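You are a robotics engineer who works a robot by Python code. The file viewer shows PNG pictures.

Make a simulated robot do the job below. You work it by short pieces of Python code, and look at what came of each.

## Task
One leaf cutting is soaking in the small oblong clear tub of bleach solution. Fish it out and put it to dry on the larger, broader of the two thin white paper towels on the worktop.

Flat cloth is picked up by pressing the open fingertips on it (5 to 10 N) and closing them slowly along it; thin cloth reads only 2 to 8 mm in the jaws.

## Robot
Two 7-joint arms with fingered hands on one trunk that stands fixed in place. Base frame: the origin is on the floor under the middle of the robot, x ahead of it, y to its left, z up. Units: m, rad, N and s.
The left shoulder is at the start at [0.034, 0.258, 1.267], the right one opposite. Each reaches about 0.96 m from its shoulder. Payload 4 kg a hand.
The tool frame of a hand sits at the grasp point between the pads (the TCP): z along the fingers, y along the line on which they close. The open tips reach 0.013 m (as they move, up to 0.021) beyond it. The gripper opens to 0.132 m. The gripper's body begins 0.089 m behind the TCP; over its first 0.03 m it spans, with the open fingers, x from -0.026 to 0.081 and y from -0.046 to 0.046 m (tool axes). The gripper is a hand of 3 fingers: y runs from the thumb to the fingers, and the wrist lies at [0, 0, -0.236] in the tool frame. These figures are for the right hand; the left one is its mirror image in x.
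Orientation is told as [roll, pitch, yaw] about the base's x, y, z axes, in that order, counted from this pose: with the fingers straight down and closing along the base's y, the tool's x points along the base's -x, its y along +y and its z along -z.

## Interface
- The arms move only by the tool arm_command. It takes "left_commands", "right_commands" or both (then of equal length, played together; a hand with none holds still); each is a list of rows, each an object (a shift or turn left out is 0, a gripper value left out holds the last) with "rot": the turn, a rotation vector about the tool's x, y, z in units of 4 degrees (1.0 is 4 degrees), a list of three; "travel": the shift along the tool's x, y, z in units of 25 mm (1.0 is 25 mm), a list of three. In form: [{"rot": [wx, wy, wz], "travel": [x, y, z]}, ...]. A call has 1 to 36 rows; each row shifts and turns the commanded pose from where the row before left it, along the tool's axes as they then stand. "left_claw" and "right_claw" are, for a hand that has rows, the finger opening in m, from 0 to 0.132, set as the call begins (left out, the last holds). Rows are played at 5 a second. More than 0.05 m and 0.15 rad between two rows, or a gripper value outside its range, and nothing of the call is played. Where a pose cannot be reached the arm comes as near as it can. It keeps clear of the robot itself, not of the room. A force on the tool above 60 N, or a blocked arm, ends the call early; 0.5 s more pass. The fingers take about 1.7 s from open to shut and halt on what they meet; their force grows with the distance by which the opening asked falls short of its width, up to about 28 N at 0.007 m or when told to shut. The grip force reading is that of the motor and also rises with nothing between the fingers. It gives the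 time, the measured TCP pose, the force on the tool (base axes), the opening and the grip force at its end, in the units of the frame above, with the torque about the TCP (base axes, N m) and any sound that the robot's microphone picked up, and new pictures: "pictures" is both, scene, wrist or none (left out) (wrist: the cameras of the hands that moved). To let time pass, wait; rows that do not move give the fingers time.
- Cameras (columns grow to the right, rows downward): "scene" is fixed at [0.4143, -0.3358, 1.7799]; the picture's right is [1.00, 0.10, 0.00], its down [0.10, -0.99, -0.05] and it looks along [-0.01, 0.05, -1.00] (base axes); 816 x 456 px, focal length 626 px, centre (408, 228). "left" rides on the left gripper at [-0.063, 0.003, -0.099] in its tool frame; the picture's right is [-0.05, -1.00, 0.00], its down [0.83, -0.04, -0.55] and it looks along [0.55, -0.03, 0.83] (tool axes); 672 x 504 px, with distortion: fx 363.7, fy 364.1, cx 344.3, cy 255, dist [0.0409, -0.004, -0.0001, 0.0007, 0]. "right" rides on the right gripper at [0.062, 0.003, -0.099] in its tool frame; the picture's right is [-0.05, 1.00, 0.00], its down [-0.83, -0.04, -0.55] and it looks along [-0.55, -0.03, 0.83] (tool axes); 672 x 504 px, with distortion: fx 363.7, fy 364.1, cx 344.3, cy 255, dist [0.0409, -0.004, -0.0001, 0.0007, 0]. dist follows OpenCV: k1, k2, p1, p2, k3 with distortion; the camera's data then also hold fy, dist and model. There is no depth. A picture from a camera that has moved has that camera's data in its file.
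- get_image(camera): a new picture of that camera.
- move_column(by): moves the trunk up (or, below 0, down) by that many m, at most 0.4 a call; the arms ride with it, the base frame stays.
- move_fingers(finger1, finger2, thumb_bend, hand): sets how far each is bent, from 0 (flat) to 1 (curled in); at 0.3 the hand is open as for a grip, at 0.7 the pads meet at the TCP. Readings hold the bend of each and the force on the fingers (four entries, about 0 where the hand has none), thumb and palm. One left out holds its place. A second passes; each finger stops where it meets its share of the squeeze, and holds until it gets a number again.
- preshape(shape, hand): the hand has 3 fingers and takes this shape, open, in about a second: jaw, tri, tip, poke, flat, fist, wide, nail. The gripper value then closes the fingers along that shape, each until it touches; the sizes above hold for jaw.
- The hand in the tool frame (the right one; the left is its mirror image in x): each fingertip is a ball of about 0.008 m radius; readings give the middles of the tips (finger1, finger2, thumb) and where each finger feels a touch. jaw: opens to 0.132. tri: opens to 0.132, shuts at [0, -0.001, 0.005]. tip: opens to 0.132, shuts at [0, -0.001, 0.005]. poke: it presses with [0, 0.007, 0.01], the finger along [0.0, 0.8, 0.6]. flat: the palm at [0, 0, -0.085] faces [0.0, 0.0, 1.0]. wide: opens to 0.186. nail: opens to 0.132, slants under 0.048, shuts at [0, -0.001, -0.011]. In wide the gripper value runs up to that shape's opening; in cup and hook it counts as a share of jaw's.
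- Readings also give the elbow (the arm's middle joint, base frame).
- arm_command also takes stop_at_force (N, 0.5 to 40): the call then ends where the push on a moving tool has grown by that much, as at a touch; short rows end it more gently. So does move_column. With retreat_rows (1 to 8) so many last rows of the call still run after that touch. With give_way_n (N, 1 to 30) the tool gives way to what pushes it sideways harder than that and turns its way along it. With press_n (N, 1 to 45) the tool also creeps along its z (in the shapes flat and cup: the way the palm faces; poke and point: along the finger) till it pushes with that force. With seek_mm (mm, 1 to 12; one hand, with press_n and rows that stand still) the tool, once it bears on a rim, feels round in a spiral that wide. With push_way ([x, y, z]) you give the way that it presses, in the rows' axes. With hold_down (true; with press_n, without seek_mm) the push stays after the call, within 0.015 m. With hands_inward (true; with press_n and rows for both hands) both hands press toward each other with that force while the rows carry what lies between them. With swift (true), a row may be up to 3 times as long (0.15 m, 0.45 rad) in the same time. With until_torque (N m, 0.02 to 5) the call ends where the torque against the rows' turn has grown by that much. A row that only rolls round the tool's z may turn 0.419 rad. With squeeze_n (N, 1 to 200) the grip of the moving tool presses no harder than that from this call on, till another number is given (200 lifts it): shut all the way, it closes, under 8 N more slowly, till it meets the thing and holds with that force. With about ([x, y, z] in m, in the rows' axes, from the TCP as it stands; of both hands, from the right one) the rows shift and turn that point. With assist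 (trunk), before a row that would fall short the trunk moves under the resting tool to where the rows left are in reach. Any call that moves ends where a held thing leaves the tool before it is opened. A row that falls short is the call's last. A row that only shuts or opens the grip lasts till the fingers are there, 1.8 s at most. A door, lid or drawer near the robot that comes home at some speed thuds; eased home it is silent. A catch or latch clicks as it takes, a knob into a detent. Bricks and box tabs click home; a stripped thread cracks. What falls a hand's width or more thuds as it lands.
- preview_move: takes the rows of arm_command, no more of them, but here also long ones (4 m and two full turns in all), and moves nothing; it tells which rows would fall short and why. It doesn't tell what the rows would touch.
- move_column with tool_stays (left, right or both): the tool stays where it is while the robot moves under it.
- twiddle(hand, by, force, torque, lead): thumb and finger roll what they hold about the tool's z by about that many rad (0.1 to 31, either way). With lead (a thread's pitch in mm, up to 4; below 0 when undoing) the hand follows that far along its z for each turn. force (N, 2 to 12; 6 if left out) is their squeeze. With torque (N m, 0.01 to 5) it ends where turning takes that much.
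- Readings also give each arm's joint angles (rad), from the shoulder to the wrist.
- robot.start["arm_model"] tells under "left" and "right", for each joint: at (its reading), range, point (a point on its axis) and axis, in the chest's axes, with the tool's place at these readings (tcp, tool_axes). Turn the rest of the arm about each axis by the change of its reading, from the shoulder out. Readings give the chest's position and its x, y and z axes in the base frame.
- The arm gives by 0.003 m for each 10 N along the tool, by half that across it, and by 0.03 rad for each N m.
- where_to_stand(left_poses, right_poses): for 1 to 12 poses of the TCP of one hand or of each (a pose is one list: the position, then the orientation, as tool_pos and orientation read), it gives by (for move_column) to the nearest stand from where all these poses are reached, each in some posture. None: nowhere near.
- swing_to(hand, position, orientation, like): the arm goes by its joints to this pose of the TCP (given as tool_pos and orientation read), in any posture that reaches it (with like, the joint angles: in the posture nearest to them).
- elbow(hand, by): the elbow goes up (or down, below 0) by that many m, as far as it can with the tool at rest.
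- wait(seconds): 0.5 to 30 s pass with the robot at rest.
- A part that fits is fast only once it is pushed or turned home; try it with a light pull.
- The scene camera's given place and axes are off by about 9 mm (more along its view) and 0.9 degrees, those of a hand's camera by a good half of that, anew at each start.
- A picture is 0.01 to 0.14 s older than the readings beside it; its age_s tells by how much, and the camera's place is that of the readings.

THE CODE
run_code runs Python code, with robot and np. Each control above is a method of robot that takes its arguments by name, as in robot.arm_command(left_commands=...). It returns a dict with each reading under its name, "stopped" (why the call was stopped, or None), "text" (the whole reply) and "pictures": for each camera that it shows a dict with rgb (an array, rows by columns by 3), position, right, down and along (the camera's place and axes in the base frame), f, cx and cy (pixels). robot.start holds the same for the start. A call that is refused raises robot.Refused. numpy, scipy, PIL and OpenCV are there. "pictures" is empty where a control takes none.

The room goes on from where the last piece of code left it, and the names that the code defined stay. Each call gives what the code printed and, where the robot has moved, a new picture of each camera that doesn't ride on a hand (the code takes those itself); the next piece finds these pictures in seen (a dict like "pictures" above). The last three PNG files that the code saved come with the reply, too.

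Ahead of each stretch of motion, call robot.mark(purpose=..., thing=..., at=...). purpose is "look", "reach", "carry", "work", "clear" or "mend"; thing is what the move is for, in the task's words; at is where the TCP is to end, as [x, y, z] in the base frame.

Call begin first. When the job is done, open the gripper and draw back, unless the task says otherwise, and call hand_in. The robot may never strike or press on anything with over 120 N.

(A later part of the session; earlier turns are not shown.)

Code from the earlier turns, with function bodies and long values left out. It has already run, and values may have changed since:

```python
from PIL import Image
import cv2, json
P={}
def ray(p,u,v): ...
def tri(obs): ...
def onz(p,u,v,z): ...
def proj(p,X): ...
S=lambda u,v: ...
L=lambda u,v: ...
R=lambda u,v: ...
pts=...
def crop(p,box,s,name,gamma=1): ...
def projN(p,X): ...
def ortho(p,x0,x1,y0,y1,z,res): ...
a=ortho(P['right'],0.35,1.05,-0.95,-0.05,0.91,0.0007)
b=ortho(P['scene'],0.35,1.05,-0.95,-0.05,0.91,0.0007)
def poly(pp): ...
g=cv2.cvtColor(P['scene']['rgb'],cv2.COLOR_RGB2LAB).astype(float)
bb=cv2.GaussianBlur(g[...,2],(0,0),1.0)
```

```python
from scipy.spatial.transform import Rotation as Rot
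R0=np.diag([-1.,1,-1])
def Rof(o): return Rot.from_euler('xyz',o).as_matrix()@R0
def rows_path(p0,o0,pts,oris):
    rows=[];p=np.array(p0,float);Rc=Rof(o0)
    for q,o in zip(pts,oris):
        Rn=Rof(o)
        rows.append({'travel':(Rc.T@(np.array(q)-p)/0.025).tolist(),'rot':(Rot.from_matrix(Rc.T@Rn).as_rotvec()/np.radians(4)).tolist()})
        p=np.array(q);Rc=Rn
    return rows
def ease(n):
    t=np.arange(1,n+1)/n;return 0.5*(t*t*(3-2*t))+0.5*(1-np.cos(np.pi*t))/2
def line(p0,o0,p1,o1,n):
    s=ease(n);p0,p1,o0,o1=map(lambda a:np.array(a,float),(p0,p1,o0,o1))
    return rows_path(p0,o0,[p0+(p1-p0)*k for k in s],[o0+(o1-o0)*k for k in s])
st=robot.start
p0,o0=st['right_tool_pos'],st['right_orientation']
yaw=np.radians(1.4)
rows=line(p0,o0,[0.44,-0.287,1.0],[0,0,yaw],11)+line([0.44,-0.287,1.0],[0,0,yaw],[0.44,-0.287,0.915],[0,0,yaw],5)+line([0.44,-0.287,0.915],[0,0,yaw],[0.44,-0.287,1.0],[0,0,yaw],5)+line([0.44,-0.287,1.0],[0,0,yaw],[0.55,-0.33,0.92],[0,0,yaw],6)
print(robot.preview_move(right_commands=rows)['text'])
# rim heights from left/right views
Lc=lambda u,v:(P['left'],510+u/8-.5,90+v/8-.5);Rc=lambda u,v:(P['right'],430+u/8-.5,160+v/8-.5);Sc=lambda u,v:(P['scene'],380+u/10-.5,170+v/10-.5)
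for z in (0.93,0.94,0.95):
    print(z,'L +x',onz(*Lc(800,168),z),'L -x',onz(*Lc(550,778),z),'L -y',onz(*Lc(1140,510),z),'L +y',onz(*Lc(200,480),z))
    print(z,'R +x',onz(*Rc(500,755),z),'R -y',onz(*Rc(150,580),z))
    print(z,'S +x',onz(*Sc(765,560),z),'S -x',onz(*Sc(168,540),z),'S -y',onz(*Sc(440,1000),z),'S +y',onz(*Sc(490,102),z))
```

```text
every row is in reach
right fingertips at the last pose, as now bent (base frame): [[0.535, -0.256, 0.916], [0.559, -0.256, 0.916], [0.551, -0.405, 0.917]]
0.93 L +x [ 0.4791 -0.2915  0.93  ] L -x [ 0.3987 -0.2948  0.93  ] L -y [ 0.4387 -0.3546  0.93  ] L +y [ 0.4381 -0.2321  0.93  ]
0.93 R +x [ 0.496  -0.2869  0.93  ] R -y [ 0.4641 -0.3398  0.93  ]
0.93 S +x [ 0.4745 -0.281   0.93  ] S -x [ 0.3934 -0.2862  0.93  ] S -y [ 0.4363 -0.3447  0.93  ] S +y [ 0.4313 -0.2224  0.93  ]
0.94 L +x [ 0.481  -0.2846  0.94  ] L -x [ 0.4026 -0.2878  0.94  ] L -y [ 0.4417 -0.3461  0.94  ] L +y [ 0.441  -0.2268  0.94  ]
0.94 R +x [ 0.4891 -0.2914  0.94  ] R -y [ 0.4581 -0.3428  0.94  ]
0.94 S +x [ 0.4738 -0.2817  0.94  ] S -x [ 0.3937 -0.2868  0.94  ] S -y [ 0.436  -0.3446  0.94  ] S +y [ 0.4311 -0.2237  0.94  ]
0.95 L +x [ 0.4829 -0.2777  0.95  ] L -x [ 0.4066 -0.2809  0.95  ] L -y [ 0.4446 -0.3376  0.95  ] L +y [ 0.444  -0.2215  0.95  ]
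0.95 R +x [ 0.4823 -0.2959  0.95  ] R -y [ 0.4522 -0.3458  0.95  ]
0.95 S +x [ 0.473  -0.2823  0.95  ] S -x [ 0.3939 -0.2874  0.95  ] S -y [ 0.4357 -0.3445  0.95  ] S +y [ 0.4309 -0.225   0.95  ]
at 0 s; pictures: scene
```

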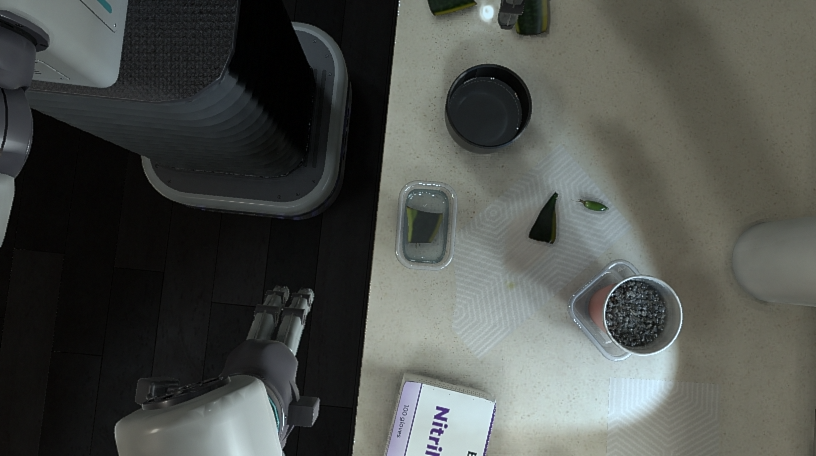

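```python
robot.mark(purpose='reach',thing='leaf cutting in the tub',at=[0.44,-0.287,1.0])
r=robot.preshape(shape='nail',hand='right')
print(r['right_fingertips'],r['right_finger_gap'])
r=robot.arm_command(right_commands=line(r['right_tool_pos'],r['right_orientation'],[0.44,-0.287,1.0],[0,0,yaw],11),right_claw=0.056,pictures='both')
print(r['text'])
H=robot.get_image(camera='right')['pictures']['right']
HL=robot.get_image(camera='left')['pictures']['left']
rH=r
Image.fromarray(H['rgb']).resize((1344,1008),Image.LANCZOS).save('r.png')
crop(HL,(420,60,672,380),4,'l.png')
```

```text
[[0.0126, 0.0737, 0.0047], [-0.0122, 0.0739, 0.0057], [0.0002, -0.0751, 0.0035]] 0.1319
t: 4.3
left_tool_pos: [0.4891, -0.0282, 1.2182]
left_orientation: [0.001, 0.003, 0.0]
left_force: [0.5, 0.1, -0.6]
left_wrist_torque: [-0.01, 0.02, -0.02]
left_finger_gap: 0.1319
left_finger_force: 0.0
left_shape: jaw
left_bend: [0.3, 0.3, 0.3]
left_finger forces: [0.0, 0.0, 0.0, 0.0, 0.0, 0.0]
left_fingertips: [[-0.0119, 0.074, 0.0054], [0.0117, 0.0739, 0.0048], [-0.0002, -0.0748, 0.0041]]
left_joint angles: [1.838, 0.236, -1.342, 1.323, -1.449, 1.88, -0.443]
left_elbow: [0.3638, 0.3074, 1.3412]
right_tool_pos: [0.4389, -0.2868, 1.0007]
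right_orientation: [0.0, -0.003, 0.021]
right_force: [0.4, 0.1, -0.3]
right_wrist_torque: [-0.02, 0.0, -0.02]
right_finger_gap: 0.0559
right_finger_force: 0.1
right_shape: nail
right_bend: [0.55, 0.55, 0.42]
right_finger forces: [0.1, 0.0, 0.0, 0.0, 0.0, 0.1]
right_fingertips: [[0.0118, 0.0352, -0.004], [-0.0119, 0.0358, -0.0052], [0.0, -0.0372, -0.0049]]
right_joint angles: [-0.86, 2.073, 0.742, 1.955, -1.389, 1.232, 2.283]
right_elbow: [0.1926, -0.545, 1.3577]
right joints allow a turn about the tool's z of: [0.698, -5.236]
trunk travel left (down, up): [-0.296, 0.166]
chest position: [-0.0019, -0.0019, 1.2707]
chest axes: [[0.9972, 0.0001, -0.0753], [0.0, 1.0, 0.0014], [0.0753, -0.0014, 0.9972]]
at 4 s; pictures: scene, r.png, l.png
```

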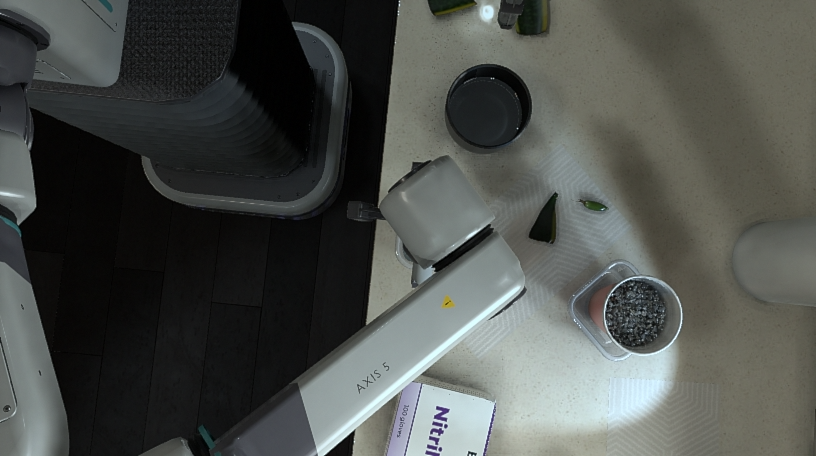

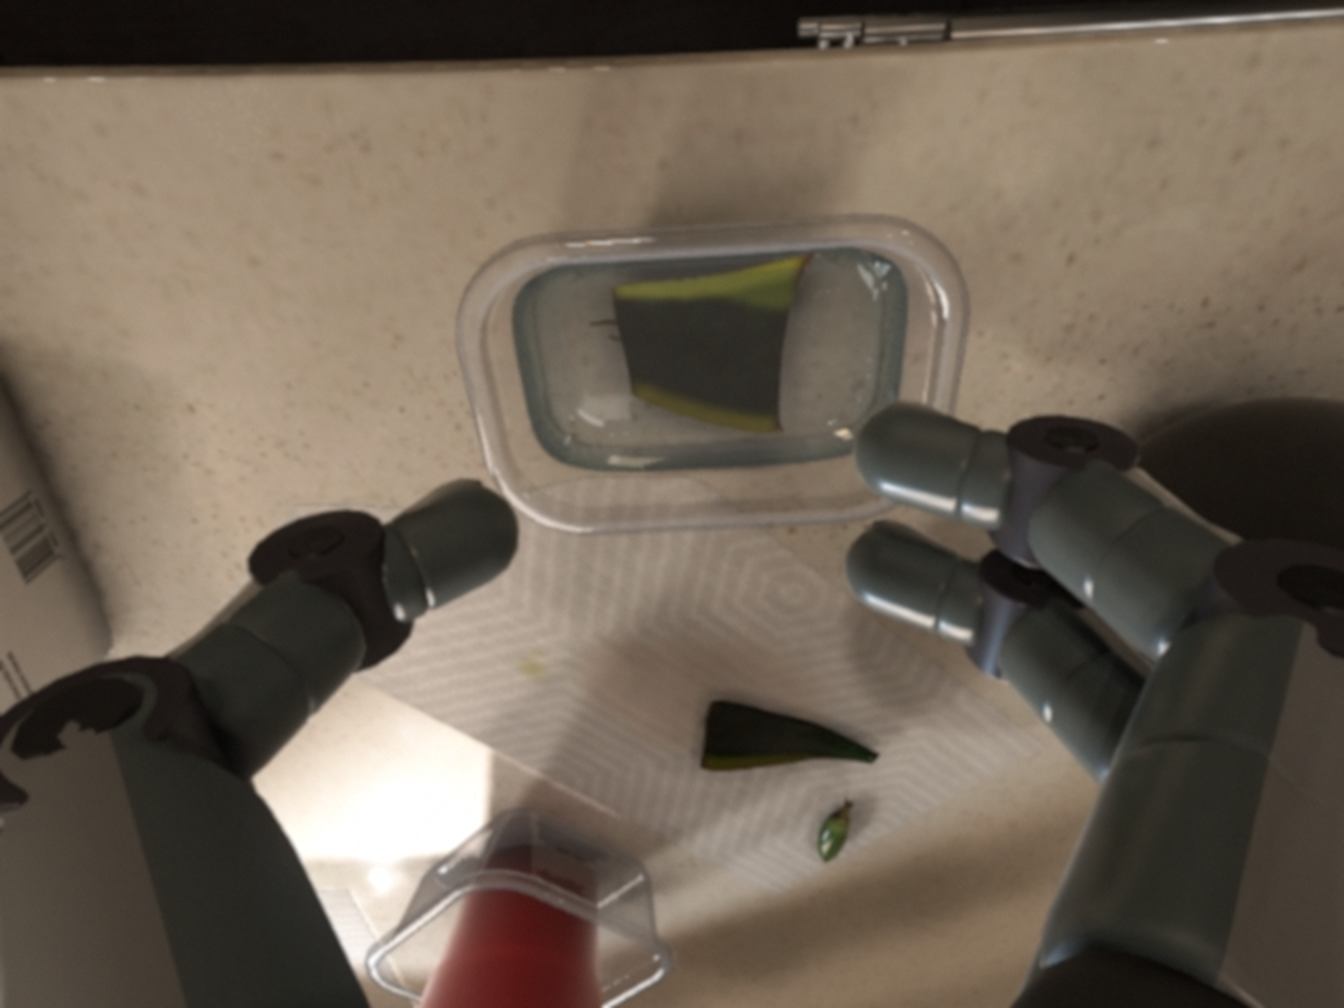

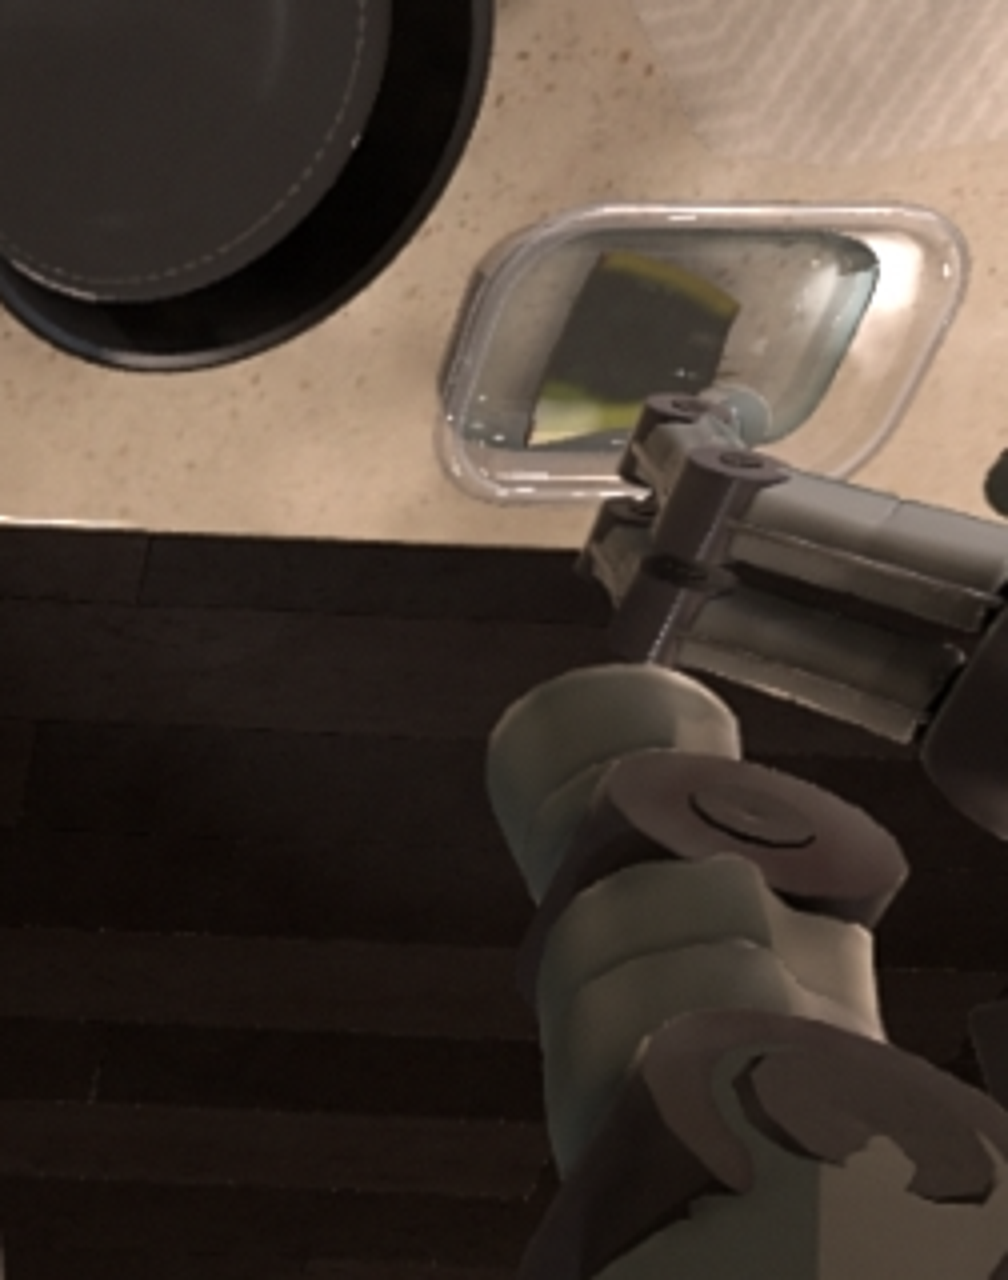

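```python
def tool(r): return np.array(r['right_tool_pos']),Rof(r['right_orientation'])
def ontoolx(p,r,u,v,x):
    t,Rt=tool(r);o,d=ray(p,u,v);o=Rt.T@(o-t);d=Rt.T@d
    return o+d*(x-o[0])/d[0]
h=lambda u,v:(H,u/2-.5,v/2-.5)
t,Rt=tool(rH)
for f in rH['right_fingertips']: print('tip px',(proj(H,t+Rt@np.array(f))+.5)*2)
for n,(u,v),x in [('f1 dip',(1072,438),0.023),('f1 dip edge',(1138,455),0.023),('f1 pip',(1315,585),0.024),('th dip',(316,542),0.011),('th dip edge',(250,565),0.011),('th pip',(78,712),0.012),('f2 dip',(1022,583),-0.001)]:
    print(n,ontoolx(H,rH,u/2-.5,v/2-.5,x))
# open jaw at start
for n,(u,v),x in [('f1 dip',(1192,425),0.023),('f1 pip',(1263,572),0.024),('th dip',(205,535),0.011),('th pip',(160,680),0.012)]:
    print('open',n,ontoolx(P['right'],st,u/2-.5,v/2-.5,x))
pts={'TL':[h(811,256),R(1047,389),L(1102,341)],'TR':[h(781,430),R(1025,459),L(1140,247)],'BR':[h(634,396),R(953,440),L(1208,277)],'BL':[h(613,289),R(955,398),L(1192,333)],
'hex':[h(790,595),R(1008,545),L(1172,88)],'spot':[h(532,666),R(851,592)],'tip':[h(878,758),R(1041,642)]}
for k,o in pts.items():
    print(k,'HR',*tri(o[:2]),' all',*tri(o))
for z in (0.935,0.942,0.95):
    print(z,[onz(*h(u,v),z) for u,v in [(465,380),(490,380),(968,350),(940,350),(700,222),(700,245),(700,531),(700,517)]])
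crop(H,(210,90,500,290),5,'r.png',0.8)
```

```text
tip px [919.9022 435.3078]
tip px [907.5253 570.1976]
tip px [440.166  527.6226]
f1 dip [ 0.023   0.044  -0.0269]
f1 dip edge [ 0.023   0.0488 -0.0311]
f1 pip [ 0.024   0.0504 -0.0532]
th dip [ 0.011  -0.0448 -0.0232]
th dip edge [ 0.011  -0.0509 -0.0274]
th pip [ 0.012  -0.0545 -0.0504]
f2 dip [-0.001   0.0452 -0.0223]
open f1 dip [ 0.023   0.0558 -0.0244]
open f1 pip [ 0.024   0.0461 -0.0511]
open th dip [ 0.011  -0.0634 -0.0201]
open th pip [ 0.012  -0.0524 -0.0467]
TL HR [ 0.4293 -0.2563  0.9093] [0.0036, 0.0036]  all [ 0.4204 -0.2608  0.9274] [0.0035, 0.007, 0.0052]
TR HR [ 0.4763 -0.26    0.908 ] [0.0007, 0.0007]  all [ 0.4669 -0.2637  0.9223] [0.0021, 0.0038, 0.003]
BR HR [ 0.4643 -0.3023  0.9051] [0.0004, 0.0004]  all [ 0.454  -0.3041  0.9222] [0.0043, 0.0045, 0.0035]
BL HR [ 0.4345 -0.3058  0.9076] [0.0014, 0.0014]  all [ 0.4258 -0.3072  0.925 ] [0.0045, 0.0055, 0.0045]
hex HR [ 0.547  -0.253   0.8981] [0.0, 0.0]  all [ 0.5357 -0.2564  0.9103] [0.0016, 0.0035, 0.0029]
spot HR [ 0.582  -0.3511  0.8967] [0.0008, 0.0008]  all [ 0.582  -0.3511  0.8967] [0.0008, 0.0008]
tip HR [ 0.635  -0.2134  0.899 ] [0.0013, 0.0013]  all [ 0.635  -0.2134  0.899 ] [0.0013, 0.0013]
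0.935 [array([ 0.4456, -0.3396,  0.935 ]), array([ 0.4458, -0.3336,  0.935 ]), array([ 0.4419, -0.2206,  0.935 ]), array([ 0.4417, -0.2271,  0.935 ]), array([ 0.4115, -0.2824,  0.935 ]), array([ 0.4161, -0.2825,  0.935 ]), array([ 0.4917, -0.2843,  0.935 ]), array([ 0.4871, -0.2842,  0.935 ])]
0.942 [array([ 0.4426, -0.3372,  0.942 ]), array([ 0.4428, -0.3314,  0.942 ]), array([ 0.4391, -0.2233,  0.942 ]), array([ 0.4389, -0.2295,  0.942 ]), array([ 0.41  , -0.2824,  0.942 ]), array([ 0.4144, -0.2825,  0.942 ]), array([ 0.4868, -0.2842,  0.942 ]), array([ 0.4823, -0.2841,  0.942 ])]
0.95 [array([ 0.4392, -0.3344,  0.95  ]), array([ 0.4394, -0.329 ,  0.95  ]), array([ 0.4359, -0.2264,  0.95  ]), array([ 0.4356, -0.2323,  0.95  ]), array([ 0.4082, -0.2825,  0.95  ]), array([ 0.4124, -0.2826,  0.95  ]), array([ 0.4811, -0.2842,  0.95  ]), array([ 0.4769, -0.2841,  0.95  ])]
at 4 s; pictures: r.png
```

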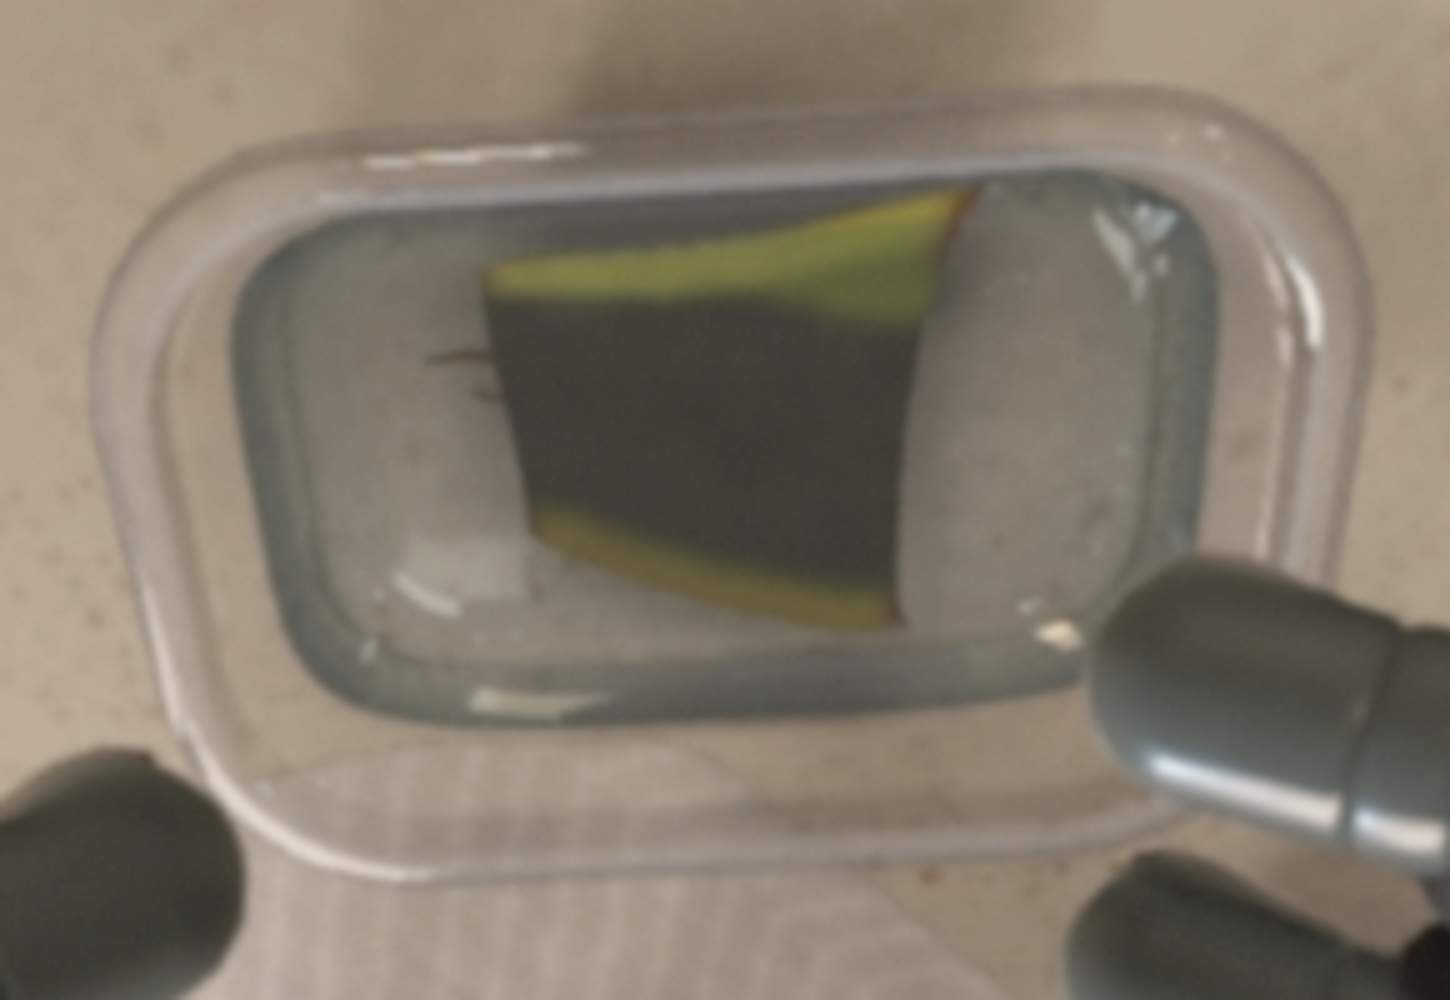

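```python
from scipy.optimize import least_squares
views={'S':P['scene'],'L':P['left'],'R':P['right'],'H':H}
x0,x1,y0,y1,res=0.37,0.75,-0.52,-0.05,0.0005
def hp(im):
    g=cv2.cvtColor(im,cv2.COLOR_RGB2GRAY).astype(np.float32)+5;g=np.log(g)
    return cv2.GaussianBlur(g,(0,0),1.8)-cv2.GaussianBlur(g,(0,0),7)
zz=0.905
O={k:ortho(v,x0,x1,y0,y1,zz,res) for k,v in views.items()}
G={k:hp(v) for k,v in O.items()}
Image.fromarray(np.hstack([np.clip(128+G[k]*2500,0,255).astype(np.uint8) for k in 'SLRH'])).resize((2000,618)).save('g.png')
Image.fromarray(np.vstack([np.hstack([O['S'],O['L']]),np.hstack([O['R'],O['H']])])).save('o3.png')
M=[]
w=40;sr=36
for ref,oth in [('H','S'),('H','L'),('H','R'),('L','S'),('R','S')]:
    n=0
    for cy in range(w+sr,G[ref].shape[0]-w-sr,40):
        for cx in range(w+10,G[ref].shape[1]-w-sr,40):
            T=G[ref][cy-w:cy+w,cx-w:cx+w]
            if np.abs(T).max()>0.09 or T.std()<0.002: continue
            xa=max(0,cx-w-sr)
            I=G[oth][cy-w-sr:cy+w+sr,xa:cx+w+sr]
            c=cv2.matchTemplate(np.clip(I,-.08,.08),T,cv2.TM_CCOEFF_NORMED);_,mx,_,loc=cv2.minMaxLoc(c)
            if mx<0.5 or loc[0] in(0,c.shape[1]-1) or loc[1] in(0,c.shape[0]-1): continue
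            dx=xa+loc[0]+w-cx;dy=loc[1]-sr
            A=np.array([x0+cx*res,y1-cy*res,zz]);B=A+[dx*res,-dy*res,0]
            M.append((ref,oth,A,B,mx));n+=1
    d=np.array([[*m[2][:2],*(m[3]-m[2])[:2],m[4]] for m in M if m[:2]==(ref,oth)])
    print(ref,oth,n);print(d[::max(1,n//10)])
```

```text
H S 36
[[ 0.675  -0.148  -0.0105  0.      0.7169]
 [ 0.655  -0.168  -0.011  -0.001   0.8167]
 [ 0.435  -0.188  -0.0175 -0.0005  0.7071]
 [ 0.655  -0.188  -0.0115 -0.0015  0.8506]
 [ 0.535  -0.268  -0.0145 -0.004   0.86  ]
 [ 0.695  -0.268  -0.011  -0.004   0.833 ]
 [ 0.675  -0.288  -0.012  -0.0045  0.8506]
 [ 0.555  -0.308  -0.0145 -0.0055  0.8404]
 [ 0.555  -0.328  -0.014  -0.006   0.9004]
 [ 0.615  -0.328  -0.013  -0.006   0.8333]
 [ 0.455  -0.388  -0.017  -0.008   0.8575]
 [ 0.455  -0.428  -0.017  -0.0095  0.7731]]
H L 4
[[ 0.535  -0.268  -0.007  -0.005   0.9032]
 [ 0.535  -0.288  -0.007  -0.005   0.8843]
 [ 0.555  -0.288  -0.0155 -0.0035  0.524 ]
 [ 0.535  -0.308  -0.017   0.004   0.6434]]
H R 31
[[ 0.535  -0.268   0.0015 -0.004   0.892 ]
 [ 0.695  -0.268   0.002  -0.0035  0.901 ]
 [ 0.675  -0.288   0.002  -0.0035  0.8702]
 [ 0.555  -0.308   0.0015 -0.004   0.8958]
 [ 0.555  -0.328   0.0015 -0.004   0.922 ]
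 [ 0.615  -0.328   0.0025 -0.003   0.8406]
 [ 0.415  -0.368   0.0005 -0.005   0.866 ]
 [ 0.435  -0.388   0.0005 -0.005   0.8415]
 [ 0.435  -0.408   0.0005 -0.005   0.8679]
 [ 0.455  -0.428   0.001  -0.005   0.8112]
 [ 0.475  -0.448   0.001  -0.005   0.7593]]
L S 6
[[ 0.415  -0.088  -0.0095  0.003   0.8957]
 [ 0.535  -0.268  -0.0075  0.001   0.9603]
 [ 0.515  -0.288  -0.0075  0.0005  0.9277]
 [ 0.535  -0.288  -0.0075  0.0005  0.9633]
 [ 0.495  -0.308   0.004   0.013   0.6097]
 [ 0.515  -0.308  -0.0075  0.0005  0.9533]]
R S 70
[[ 0.535  -0.268  -0.016   0.      0.8244]
 [ 0.695  -0.288  -0.0135 -0.001   0.6906]
 [ 0.575  -0.328  -0.0155 -0.002   0.8226]
 [ 0.575  -0.348  -0.0155 -0.0025  0.8583]
 [ 0.535  -0.368  -0.016  -0.0025  0.8772]
 [ 0.495  -0.388  -0.017  -0.003   0.7908]
 [ 0.635  -0.388  -0.015  -0.003   0.6086]
 [ 0.595  -0.408  -0.015  -0.0035  0.7794]
 [ 0.535  -0.428  -0.017  -0.005   0.8321]
 [ 0.475  -0.448  -0.0175 -0.005   0.7317]]
at 4 s; pictures: g.png, o3.png
```

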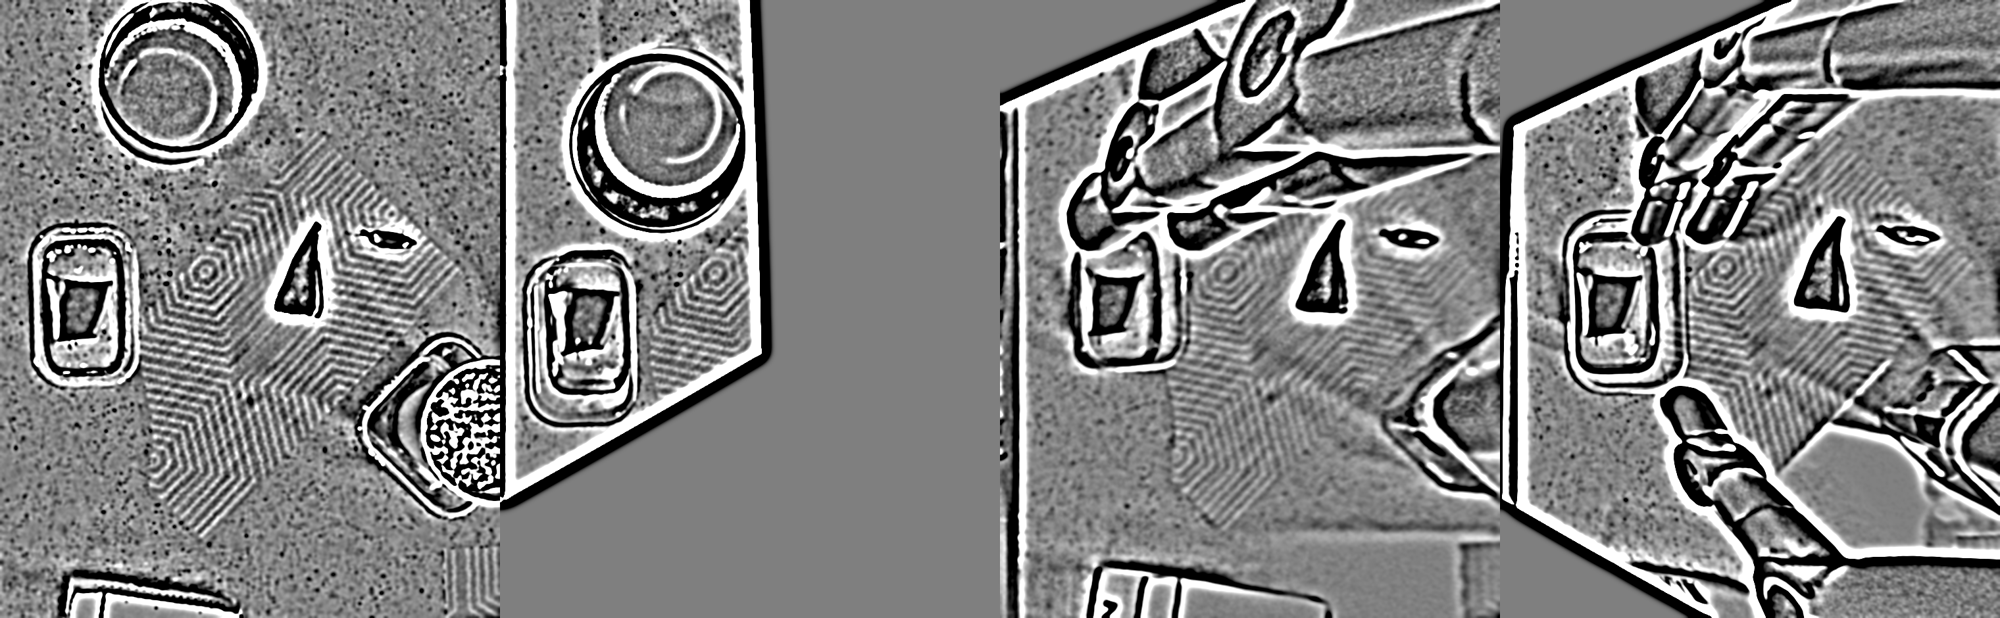

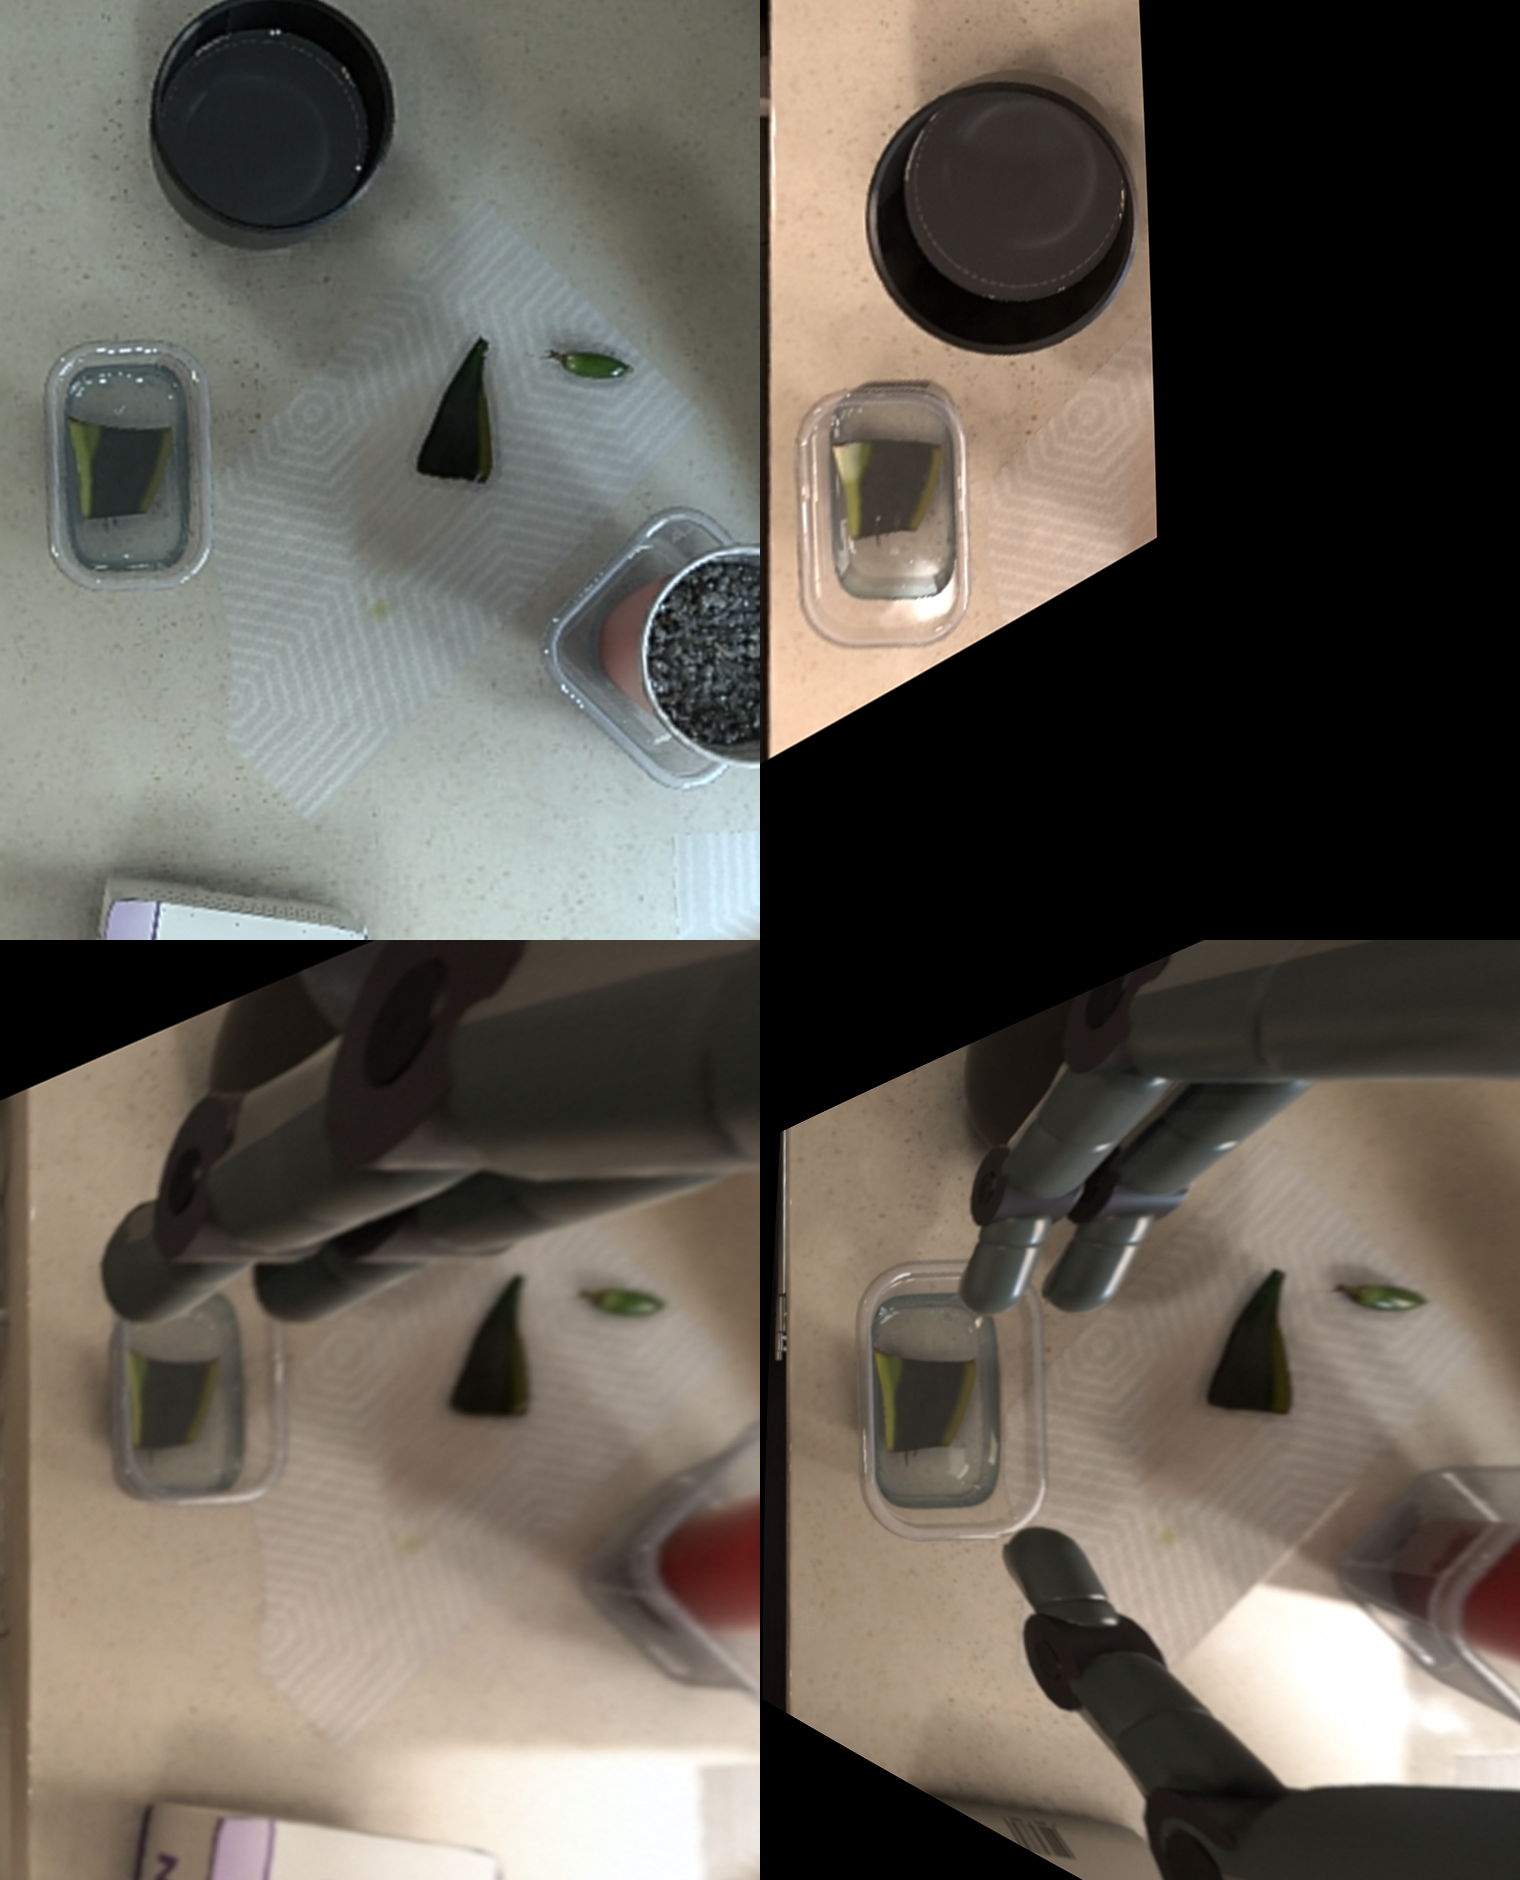

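```python
def corr(p,e):
    B=np.array([p['right'],p['down'],p['along']]).T
    U,_,Vt=np.linalg.svd(B);B=U@Vt
    Bn=B@Rot.from_rotvec(e[3:6]).as_matrix()
    q=dict(p);q['position']=p['position']+B@e[:3];q['right'],q['down'],q['along']=Bn.T
    return q
def cams(x):
    c={'S':corr(views['S'],x[0:6]),'L':corr(views['L'],x[6:12]),'R':corr(corr(views['R'],x[12:18]),x[19:25]),'H':corr(corr(views['H'],x[12:18]),x[25:31])}
    return c
MM=[(m[0],m[1],proj(views[m[0]],m[2]),proj(views[m[1]],m[3])) for m in M if m[4]>0.7]
sig=np.array([.005,.005,.008]+[.009]*3+[.003]*3+[.005]*3+[.003]*3+[.005]*3+[1]+([.0005]*3+[.0015]*3)*2)
xm=np.zeros(31);xm[18]=0.905
tipobs=[(905,450),(890,565),(470,530)]
def resid(x):
    c=cams(x);out=[]
    for a_,b_,ua,ub in MM:
        d=(onz(c[a_],*ua,x[18])-onz(c[b_],*ub,x[18]))[:2]/0.0007
        out+=list(d/np.sqrt(1+(d@d)/9))
    return np.r_[out,(x-xm)/sig]
sol=least_squares(resid,xm,x_scale=sig.clip(0,0.01));x=sol.x;print(x,np.sqrt(np.mean(sol.fun[:-31]**2)))
cov=np.linalg.inv(sol.jac.T@sol.jac);print('sd z',np.sqrt(cov[18,18]))
C=cams(x);zc=x[18]
h=lambda u,v:(C['H'],u/2-.5,v/2-.5);hc=lambda u,v:(C['H'],210+u/5-.5,90+v/5-.5)
Lc=lambda u,v:(C['L'],510+u/8-.5,90+v/8-.5);Rc=lambda u,v:(C['R'],430+u/8-.5,160+v/8-.5);Sc=lambda u,v:(C['S'],380+u/10-.5,170+v/10-.5)
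pts={'TL':[hc(978,188),Sc(265,362),Lc(328,655)],'TR':[hc(903,625),Sc(628,432),Lc(478,265),Rc(657,555)],'BR':[hc(533,537),Sc(508,726),Lc(755,375),Rc(376,495)],'BL':[hc(483,268),Sc(284,724),Lc(685,603),Rc(385,310)],
'root':[hc(428,360),Sc(364,785),Lc(752,510),Rc(322,367)],'rootbase':[hc(492,354),Sc(366,730),Lc(705,517)]}
for k,o in pts.items(): print(k,*tri(o))
for z in zc+np.array([0.025,0.03,0.035,0.04]):
    print(round(z,3),'L +x %.4f -x %.4f -y %.4f'%(onz(*Lc(800,168),z)[0],onz(*Lc(550,778),z)[0],onz(*Lc(1140,510),z)[1]),
      '| H +x %.4f -y %.4f +y %.4f'%(onz(*hc(700,872),z)[0],onz(*hc(118,560),z)[1],onz(*hc(1358,450),z)[1]),
      '| R +x %.4f -y %.4f'%(onz(*Rc(500,755),z)[0],onz(*Rc(150,580),z)[1]),
      '| S +x %.4f -x %.4f -y %.4f +y %.4f'%(onz(*Sc(765,560),z)[0],onz(*Sc(168,540),z)[0],onz(*Sc(440,1000),z)[1],onz(*Sc(490,102),z)[1]))
for f in rH['right_fingertips']: print('tip px',(proj(C['H'],t+Rt@np.array(f))+.5)*2)
```

```text
[ 0.0052  0.0001  0.0143  0.0018  0.0098 -0.0016 -0.002  -0.0029 -0.0005
  0.003  -0.0011 -0.0041 -0.0026 -0.002  -0.0051  0.0058  0.0049  0.001
  0.9031  0.0002 -0.     -0.0002  0.0001  0.0005  0.0003 -0.0003 -0.
  0.0001  0.0004 -0.0001 -0.0002] 0.3378930440149302
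sd z 0.0025052458571076185
TL [ 0.4175 -0.2579  0.9223] [0.0, 0.0, 0.0]
TR [ 0.4677 -0.2619  0.9145] [0.0001, 0.0001, 0.0001, 0.0001]
BR [ 0.4553 -0.3035  0.9147] [0.0001, 0.0002, 0.0, 0.0001]
BL [ 0.4252 -0.3066  0.9167] [0.0004, 0.0006, 0.0002, 0.0009]
root [ 0.4364 -0.3133  0.9117] [0.0004, 0.0002, 0.0004, 0.0003]
rootbase [ 0.4358 -0.3062  0.9131] [0.0006, 0.0006, 0.0004]
0.928 L +x 0.4835 -x 0.4033 -y -0.3510 | H +x 0.4919 -y -0.3453 +y -0.2193 | R +x 0.4922 -y -0.3382 | S +x 0.4868 -x 0.4069 -y -0.3411 +y -0.2205
0.933 L +x 0.4845 -x 0.4053 -y -0.3467 | H +x 0.4884 -y -0.3436 +y -0.2213 | R +x 0.4888 -y -0.3397 | S +x 0.4864 -x 0.4070 -y -0.3411 +y -0.2212
0.938 L +x 0.4854 -x 0.4072 -y -0.3425 | H +x 0.4849 -y -0.3419 +y -0.2232 | R +x 0.4854 -y -0.3412 | S +x 0.4860 -x 0.4071 -y -0.3410 +y -0.2218
0.943 L +x 0.4863 -x 0.4092 -y -0.3383 | H +x 0.4814 -y -0.3402 +y -0.2251 | R +x 0.4820 -y -0.3428 | S +x 0.4856 -x 0.4071 -y -0.3410 +y -0.2225
tip px [924.2828 457.0186]
tip px [912.0381 584.4486]
tip px [464.8583 544.4635]
at 4 s; pictures: none, as the robot has not moved
```

```python
def on_curve(o1,curve):
    # point on ray o1 whose projection lies on the polyline seen by another camera
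    cam=curve[0][0];pl=np.array([c[1:] for c in curve]);best=None
    for z in np.arange(0.895,0.935,0.0001):
        X=onz(*o1,z);u=proj(cam,X)
        d=min(np.linalg.norm(a_+np.clip((u-a_)@(b_-a_)/((b_-a_)@(b_-a_)),0,1)*(b_-a_)-u) for a_,b_ in zip(pl[:-1],pl[1:]))
        if best is None or d<best[0]: best=(d,X)
    return best[1],round(best[0],2)
Hn=[hc(*q) for q in [(533,537),(524,480),(512,420),(497,350),(483,268)]]
Hw=[hc(*q) for q in [(903,625),(899,570),(900,520),(908,420),(925,310),(945,240),(978,188)]]
print('narrow top (L)');[print(on_curve(Lc(*q),Hn)) for q in [(742,405),(728,432),(715,480),(705,517),(695,560)]]
print('narrow bottom (R)');[print(on_curve(Rc(*q),Hn)) for q in [(374,470),(372,420),(374,370),(380,330)]]
print('wide top (R)');[print(on_curve(Rc(*q),Hw)) for q in [(658,510),(662,470),(672,425),(688,380),(715,325)]]
print('wide bottom (L)');[print(on_curve(Lc(*q),Hw)) for q in [(440,340),(400,430),(365,510),(342,585)]]
print('water +x',on_curve(Lc(700,222),[hc(*q) for q in [(420,724),(600,726),(800,718),(950,705)]]))
print('water -y',on_curve(Lc(965,480),[hc(*q) for q in [(234,350),(250,480),(280,610)]]))
for z in (0.917,0.92): print([onz(*hc(*q),z) for q in [(250,480),(1210,420),(600,726),(300,480),(1150,420),(600,668)]])
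crop(P['left'],(540,110,620,180),14,'l.png',0.7)
crop(P['right'],(465,185,535,240),16,'r.png',0.6)
crop(P['left'],(235,0,340,170),7,'l2.png',0.7)
```

```text
narrow top (L)
(array([ 0.4513, -0.3039,  0.9143]), np.float64(0.03))
(array([ 0.4475, -0.3044,  0.9133]), np.float64(0.01))
(array([ 0.4413, -0.3049,  0.9142]), np.float64(0.01))
(array([ 0.4364, -0.3054,  0.9148]), np.float64(0.0))
(array([ 0.4309, -0.3058,  0.9161]), np.float64(0.05))
narrow bottom (R)
(array([ 0.4521, -0.3039,  0.9134]), np.float64(0.01))
(array([ 0.4449, -0.3048,  0.9119]), np.float64(0.02))
(array([ 0.437 , -0.3058,  0.912 ]), np.float64(0.01))
(array([ 0.4304, -0.3063,  0.913 ]), np.float64(0.0))
wide top (R)
(array([ 0.4609, -0.2626,  0.9134]), np.float64(0.01))
(array([ 0.4554, -0.2625,  0.9116]), np.float64(0.03))
(array([ 0.4487, -0.2622,  0.9108]), np.float64(0.0))
(array([ 0.4413, -0.2618,  0.9116]), np.float64(0.01))
(array([ 0.4317, -0.2613,  0.9143]), np.float64(0.02))
wide bottom (L)
(array([ 0.4575, -0.2625,  0.9117]), np.float64(0.02))
(array([ 0.4454, -0.2621,  0.9114]), np.float64(0.05))
(array([ 0.4346, -0.2612,  0.9121]), np.float64(0.07))
(array([ 0.4252, -0.26  ,  0.9156]), np.float64(0.08))
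water +x (array([ 0.4755, -0.2831,  0.9216]), np.float64(0.0))
water -y (array([ 0.4447, -0.332 ,  0.9216]), np.float64(0.02))
[array([ 0.4468, -0.3332,  0.917 ]), array([ 0.4434, -0.2311,  0.917 ]), array([ 0.4784, -0.2972,  0.917 ]), array([ 0.447 , -0.3278,  0.917 ]), array([ 0.4431, -0.2374,  0.917 ]), array([ 0.4708, -0.2968,  0.917 ])]
[array([ 0.4456, -0.3324,  0.92  ]), array([ 0.4422, -0.232 ,  0.92  ]), array([ 0.4767, -0.297 ,  0.92  ]), array([ 0.4457, -0.3271,  0.92  ]), array([ 0.442 , -0.2382,  0.92  ]), array([ 0.4691, -0.2966,  0.92  ])]
at 4 s; pictures: l.png, r.png, l2.png
```

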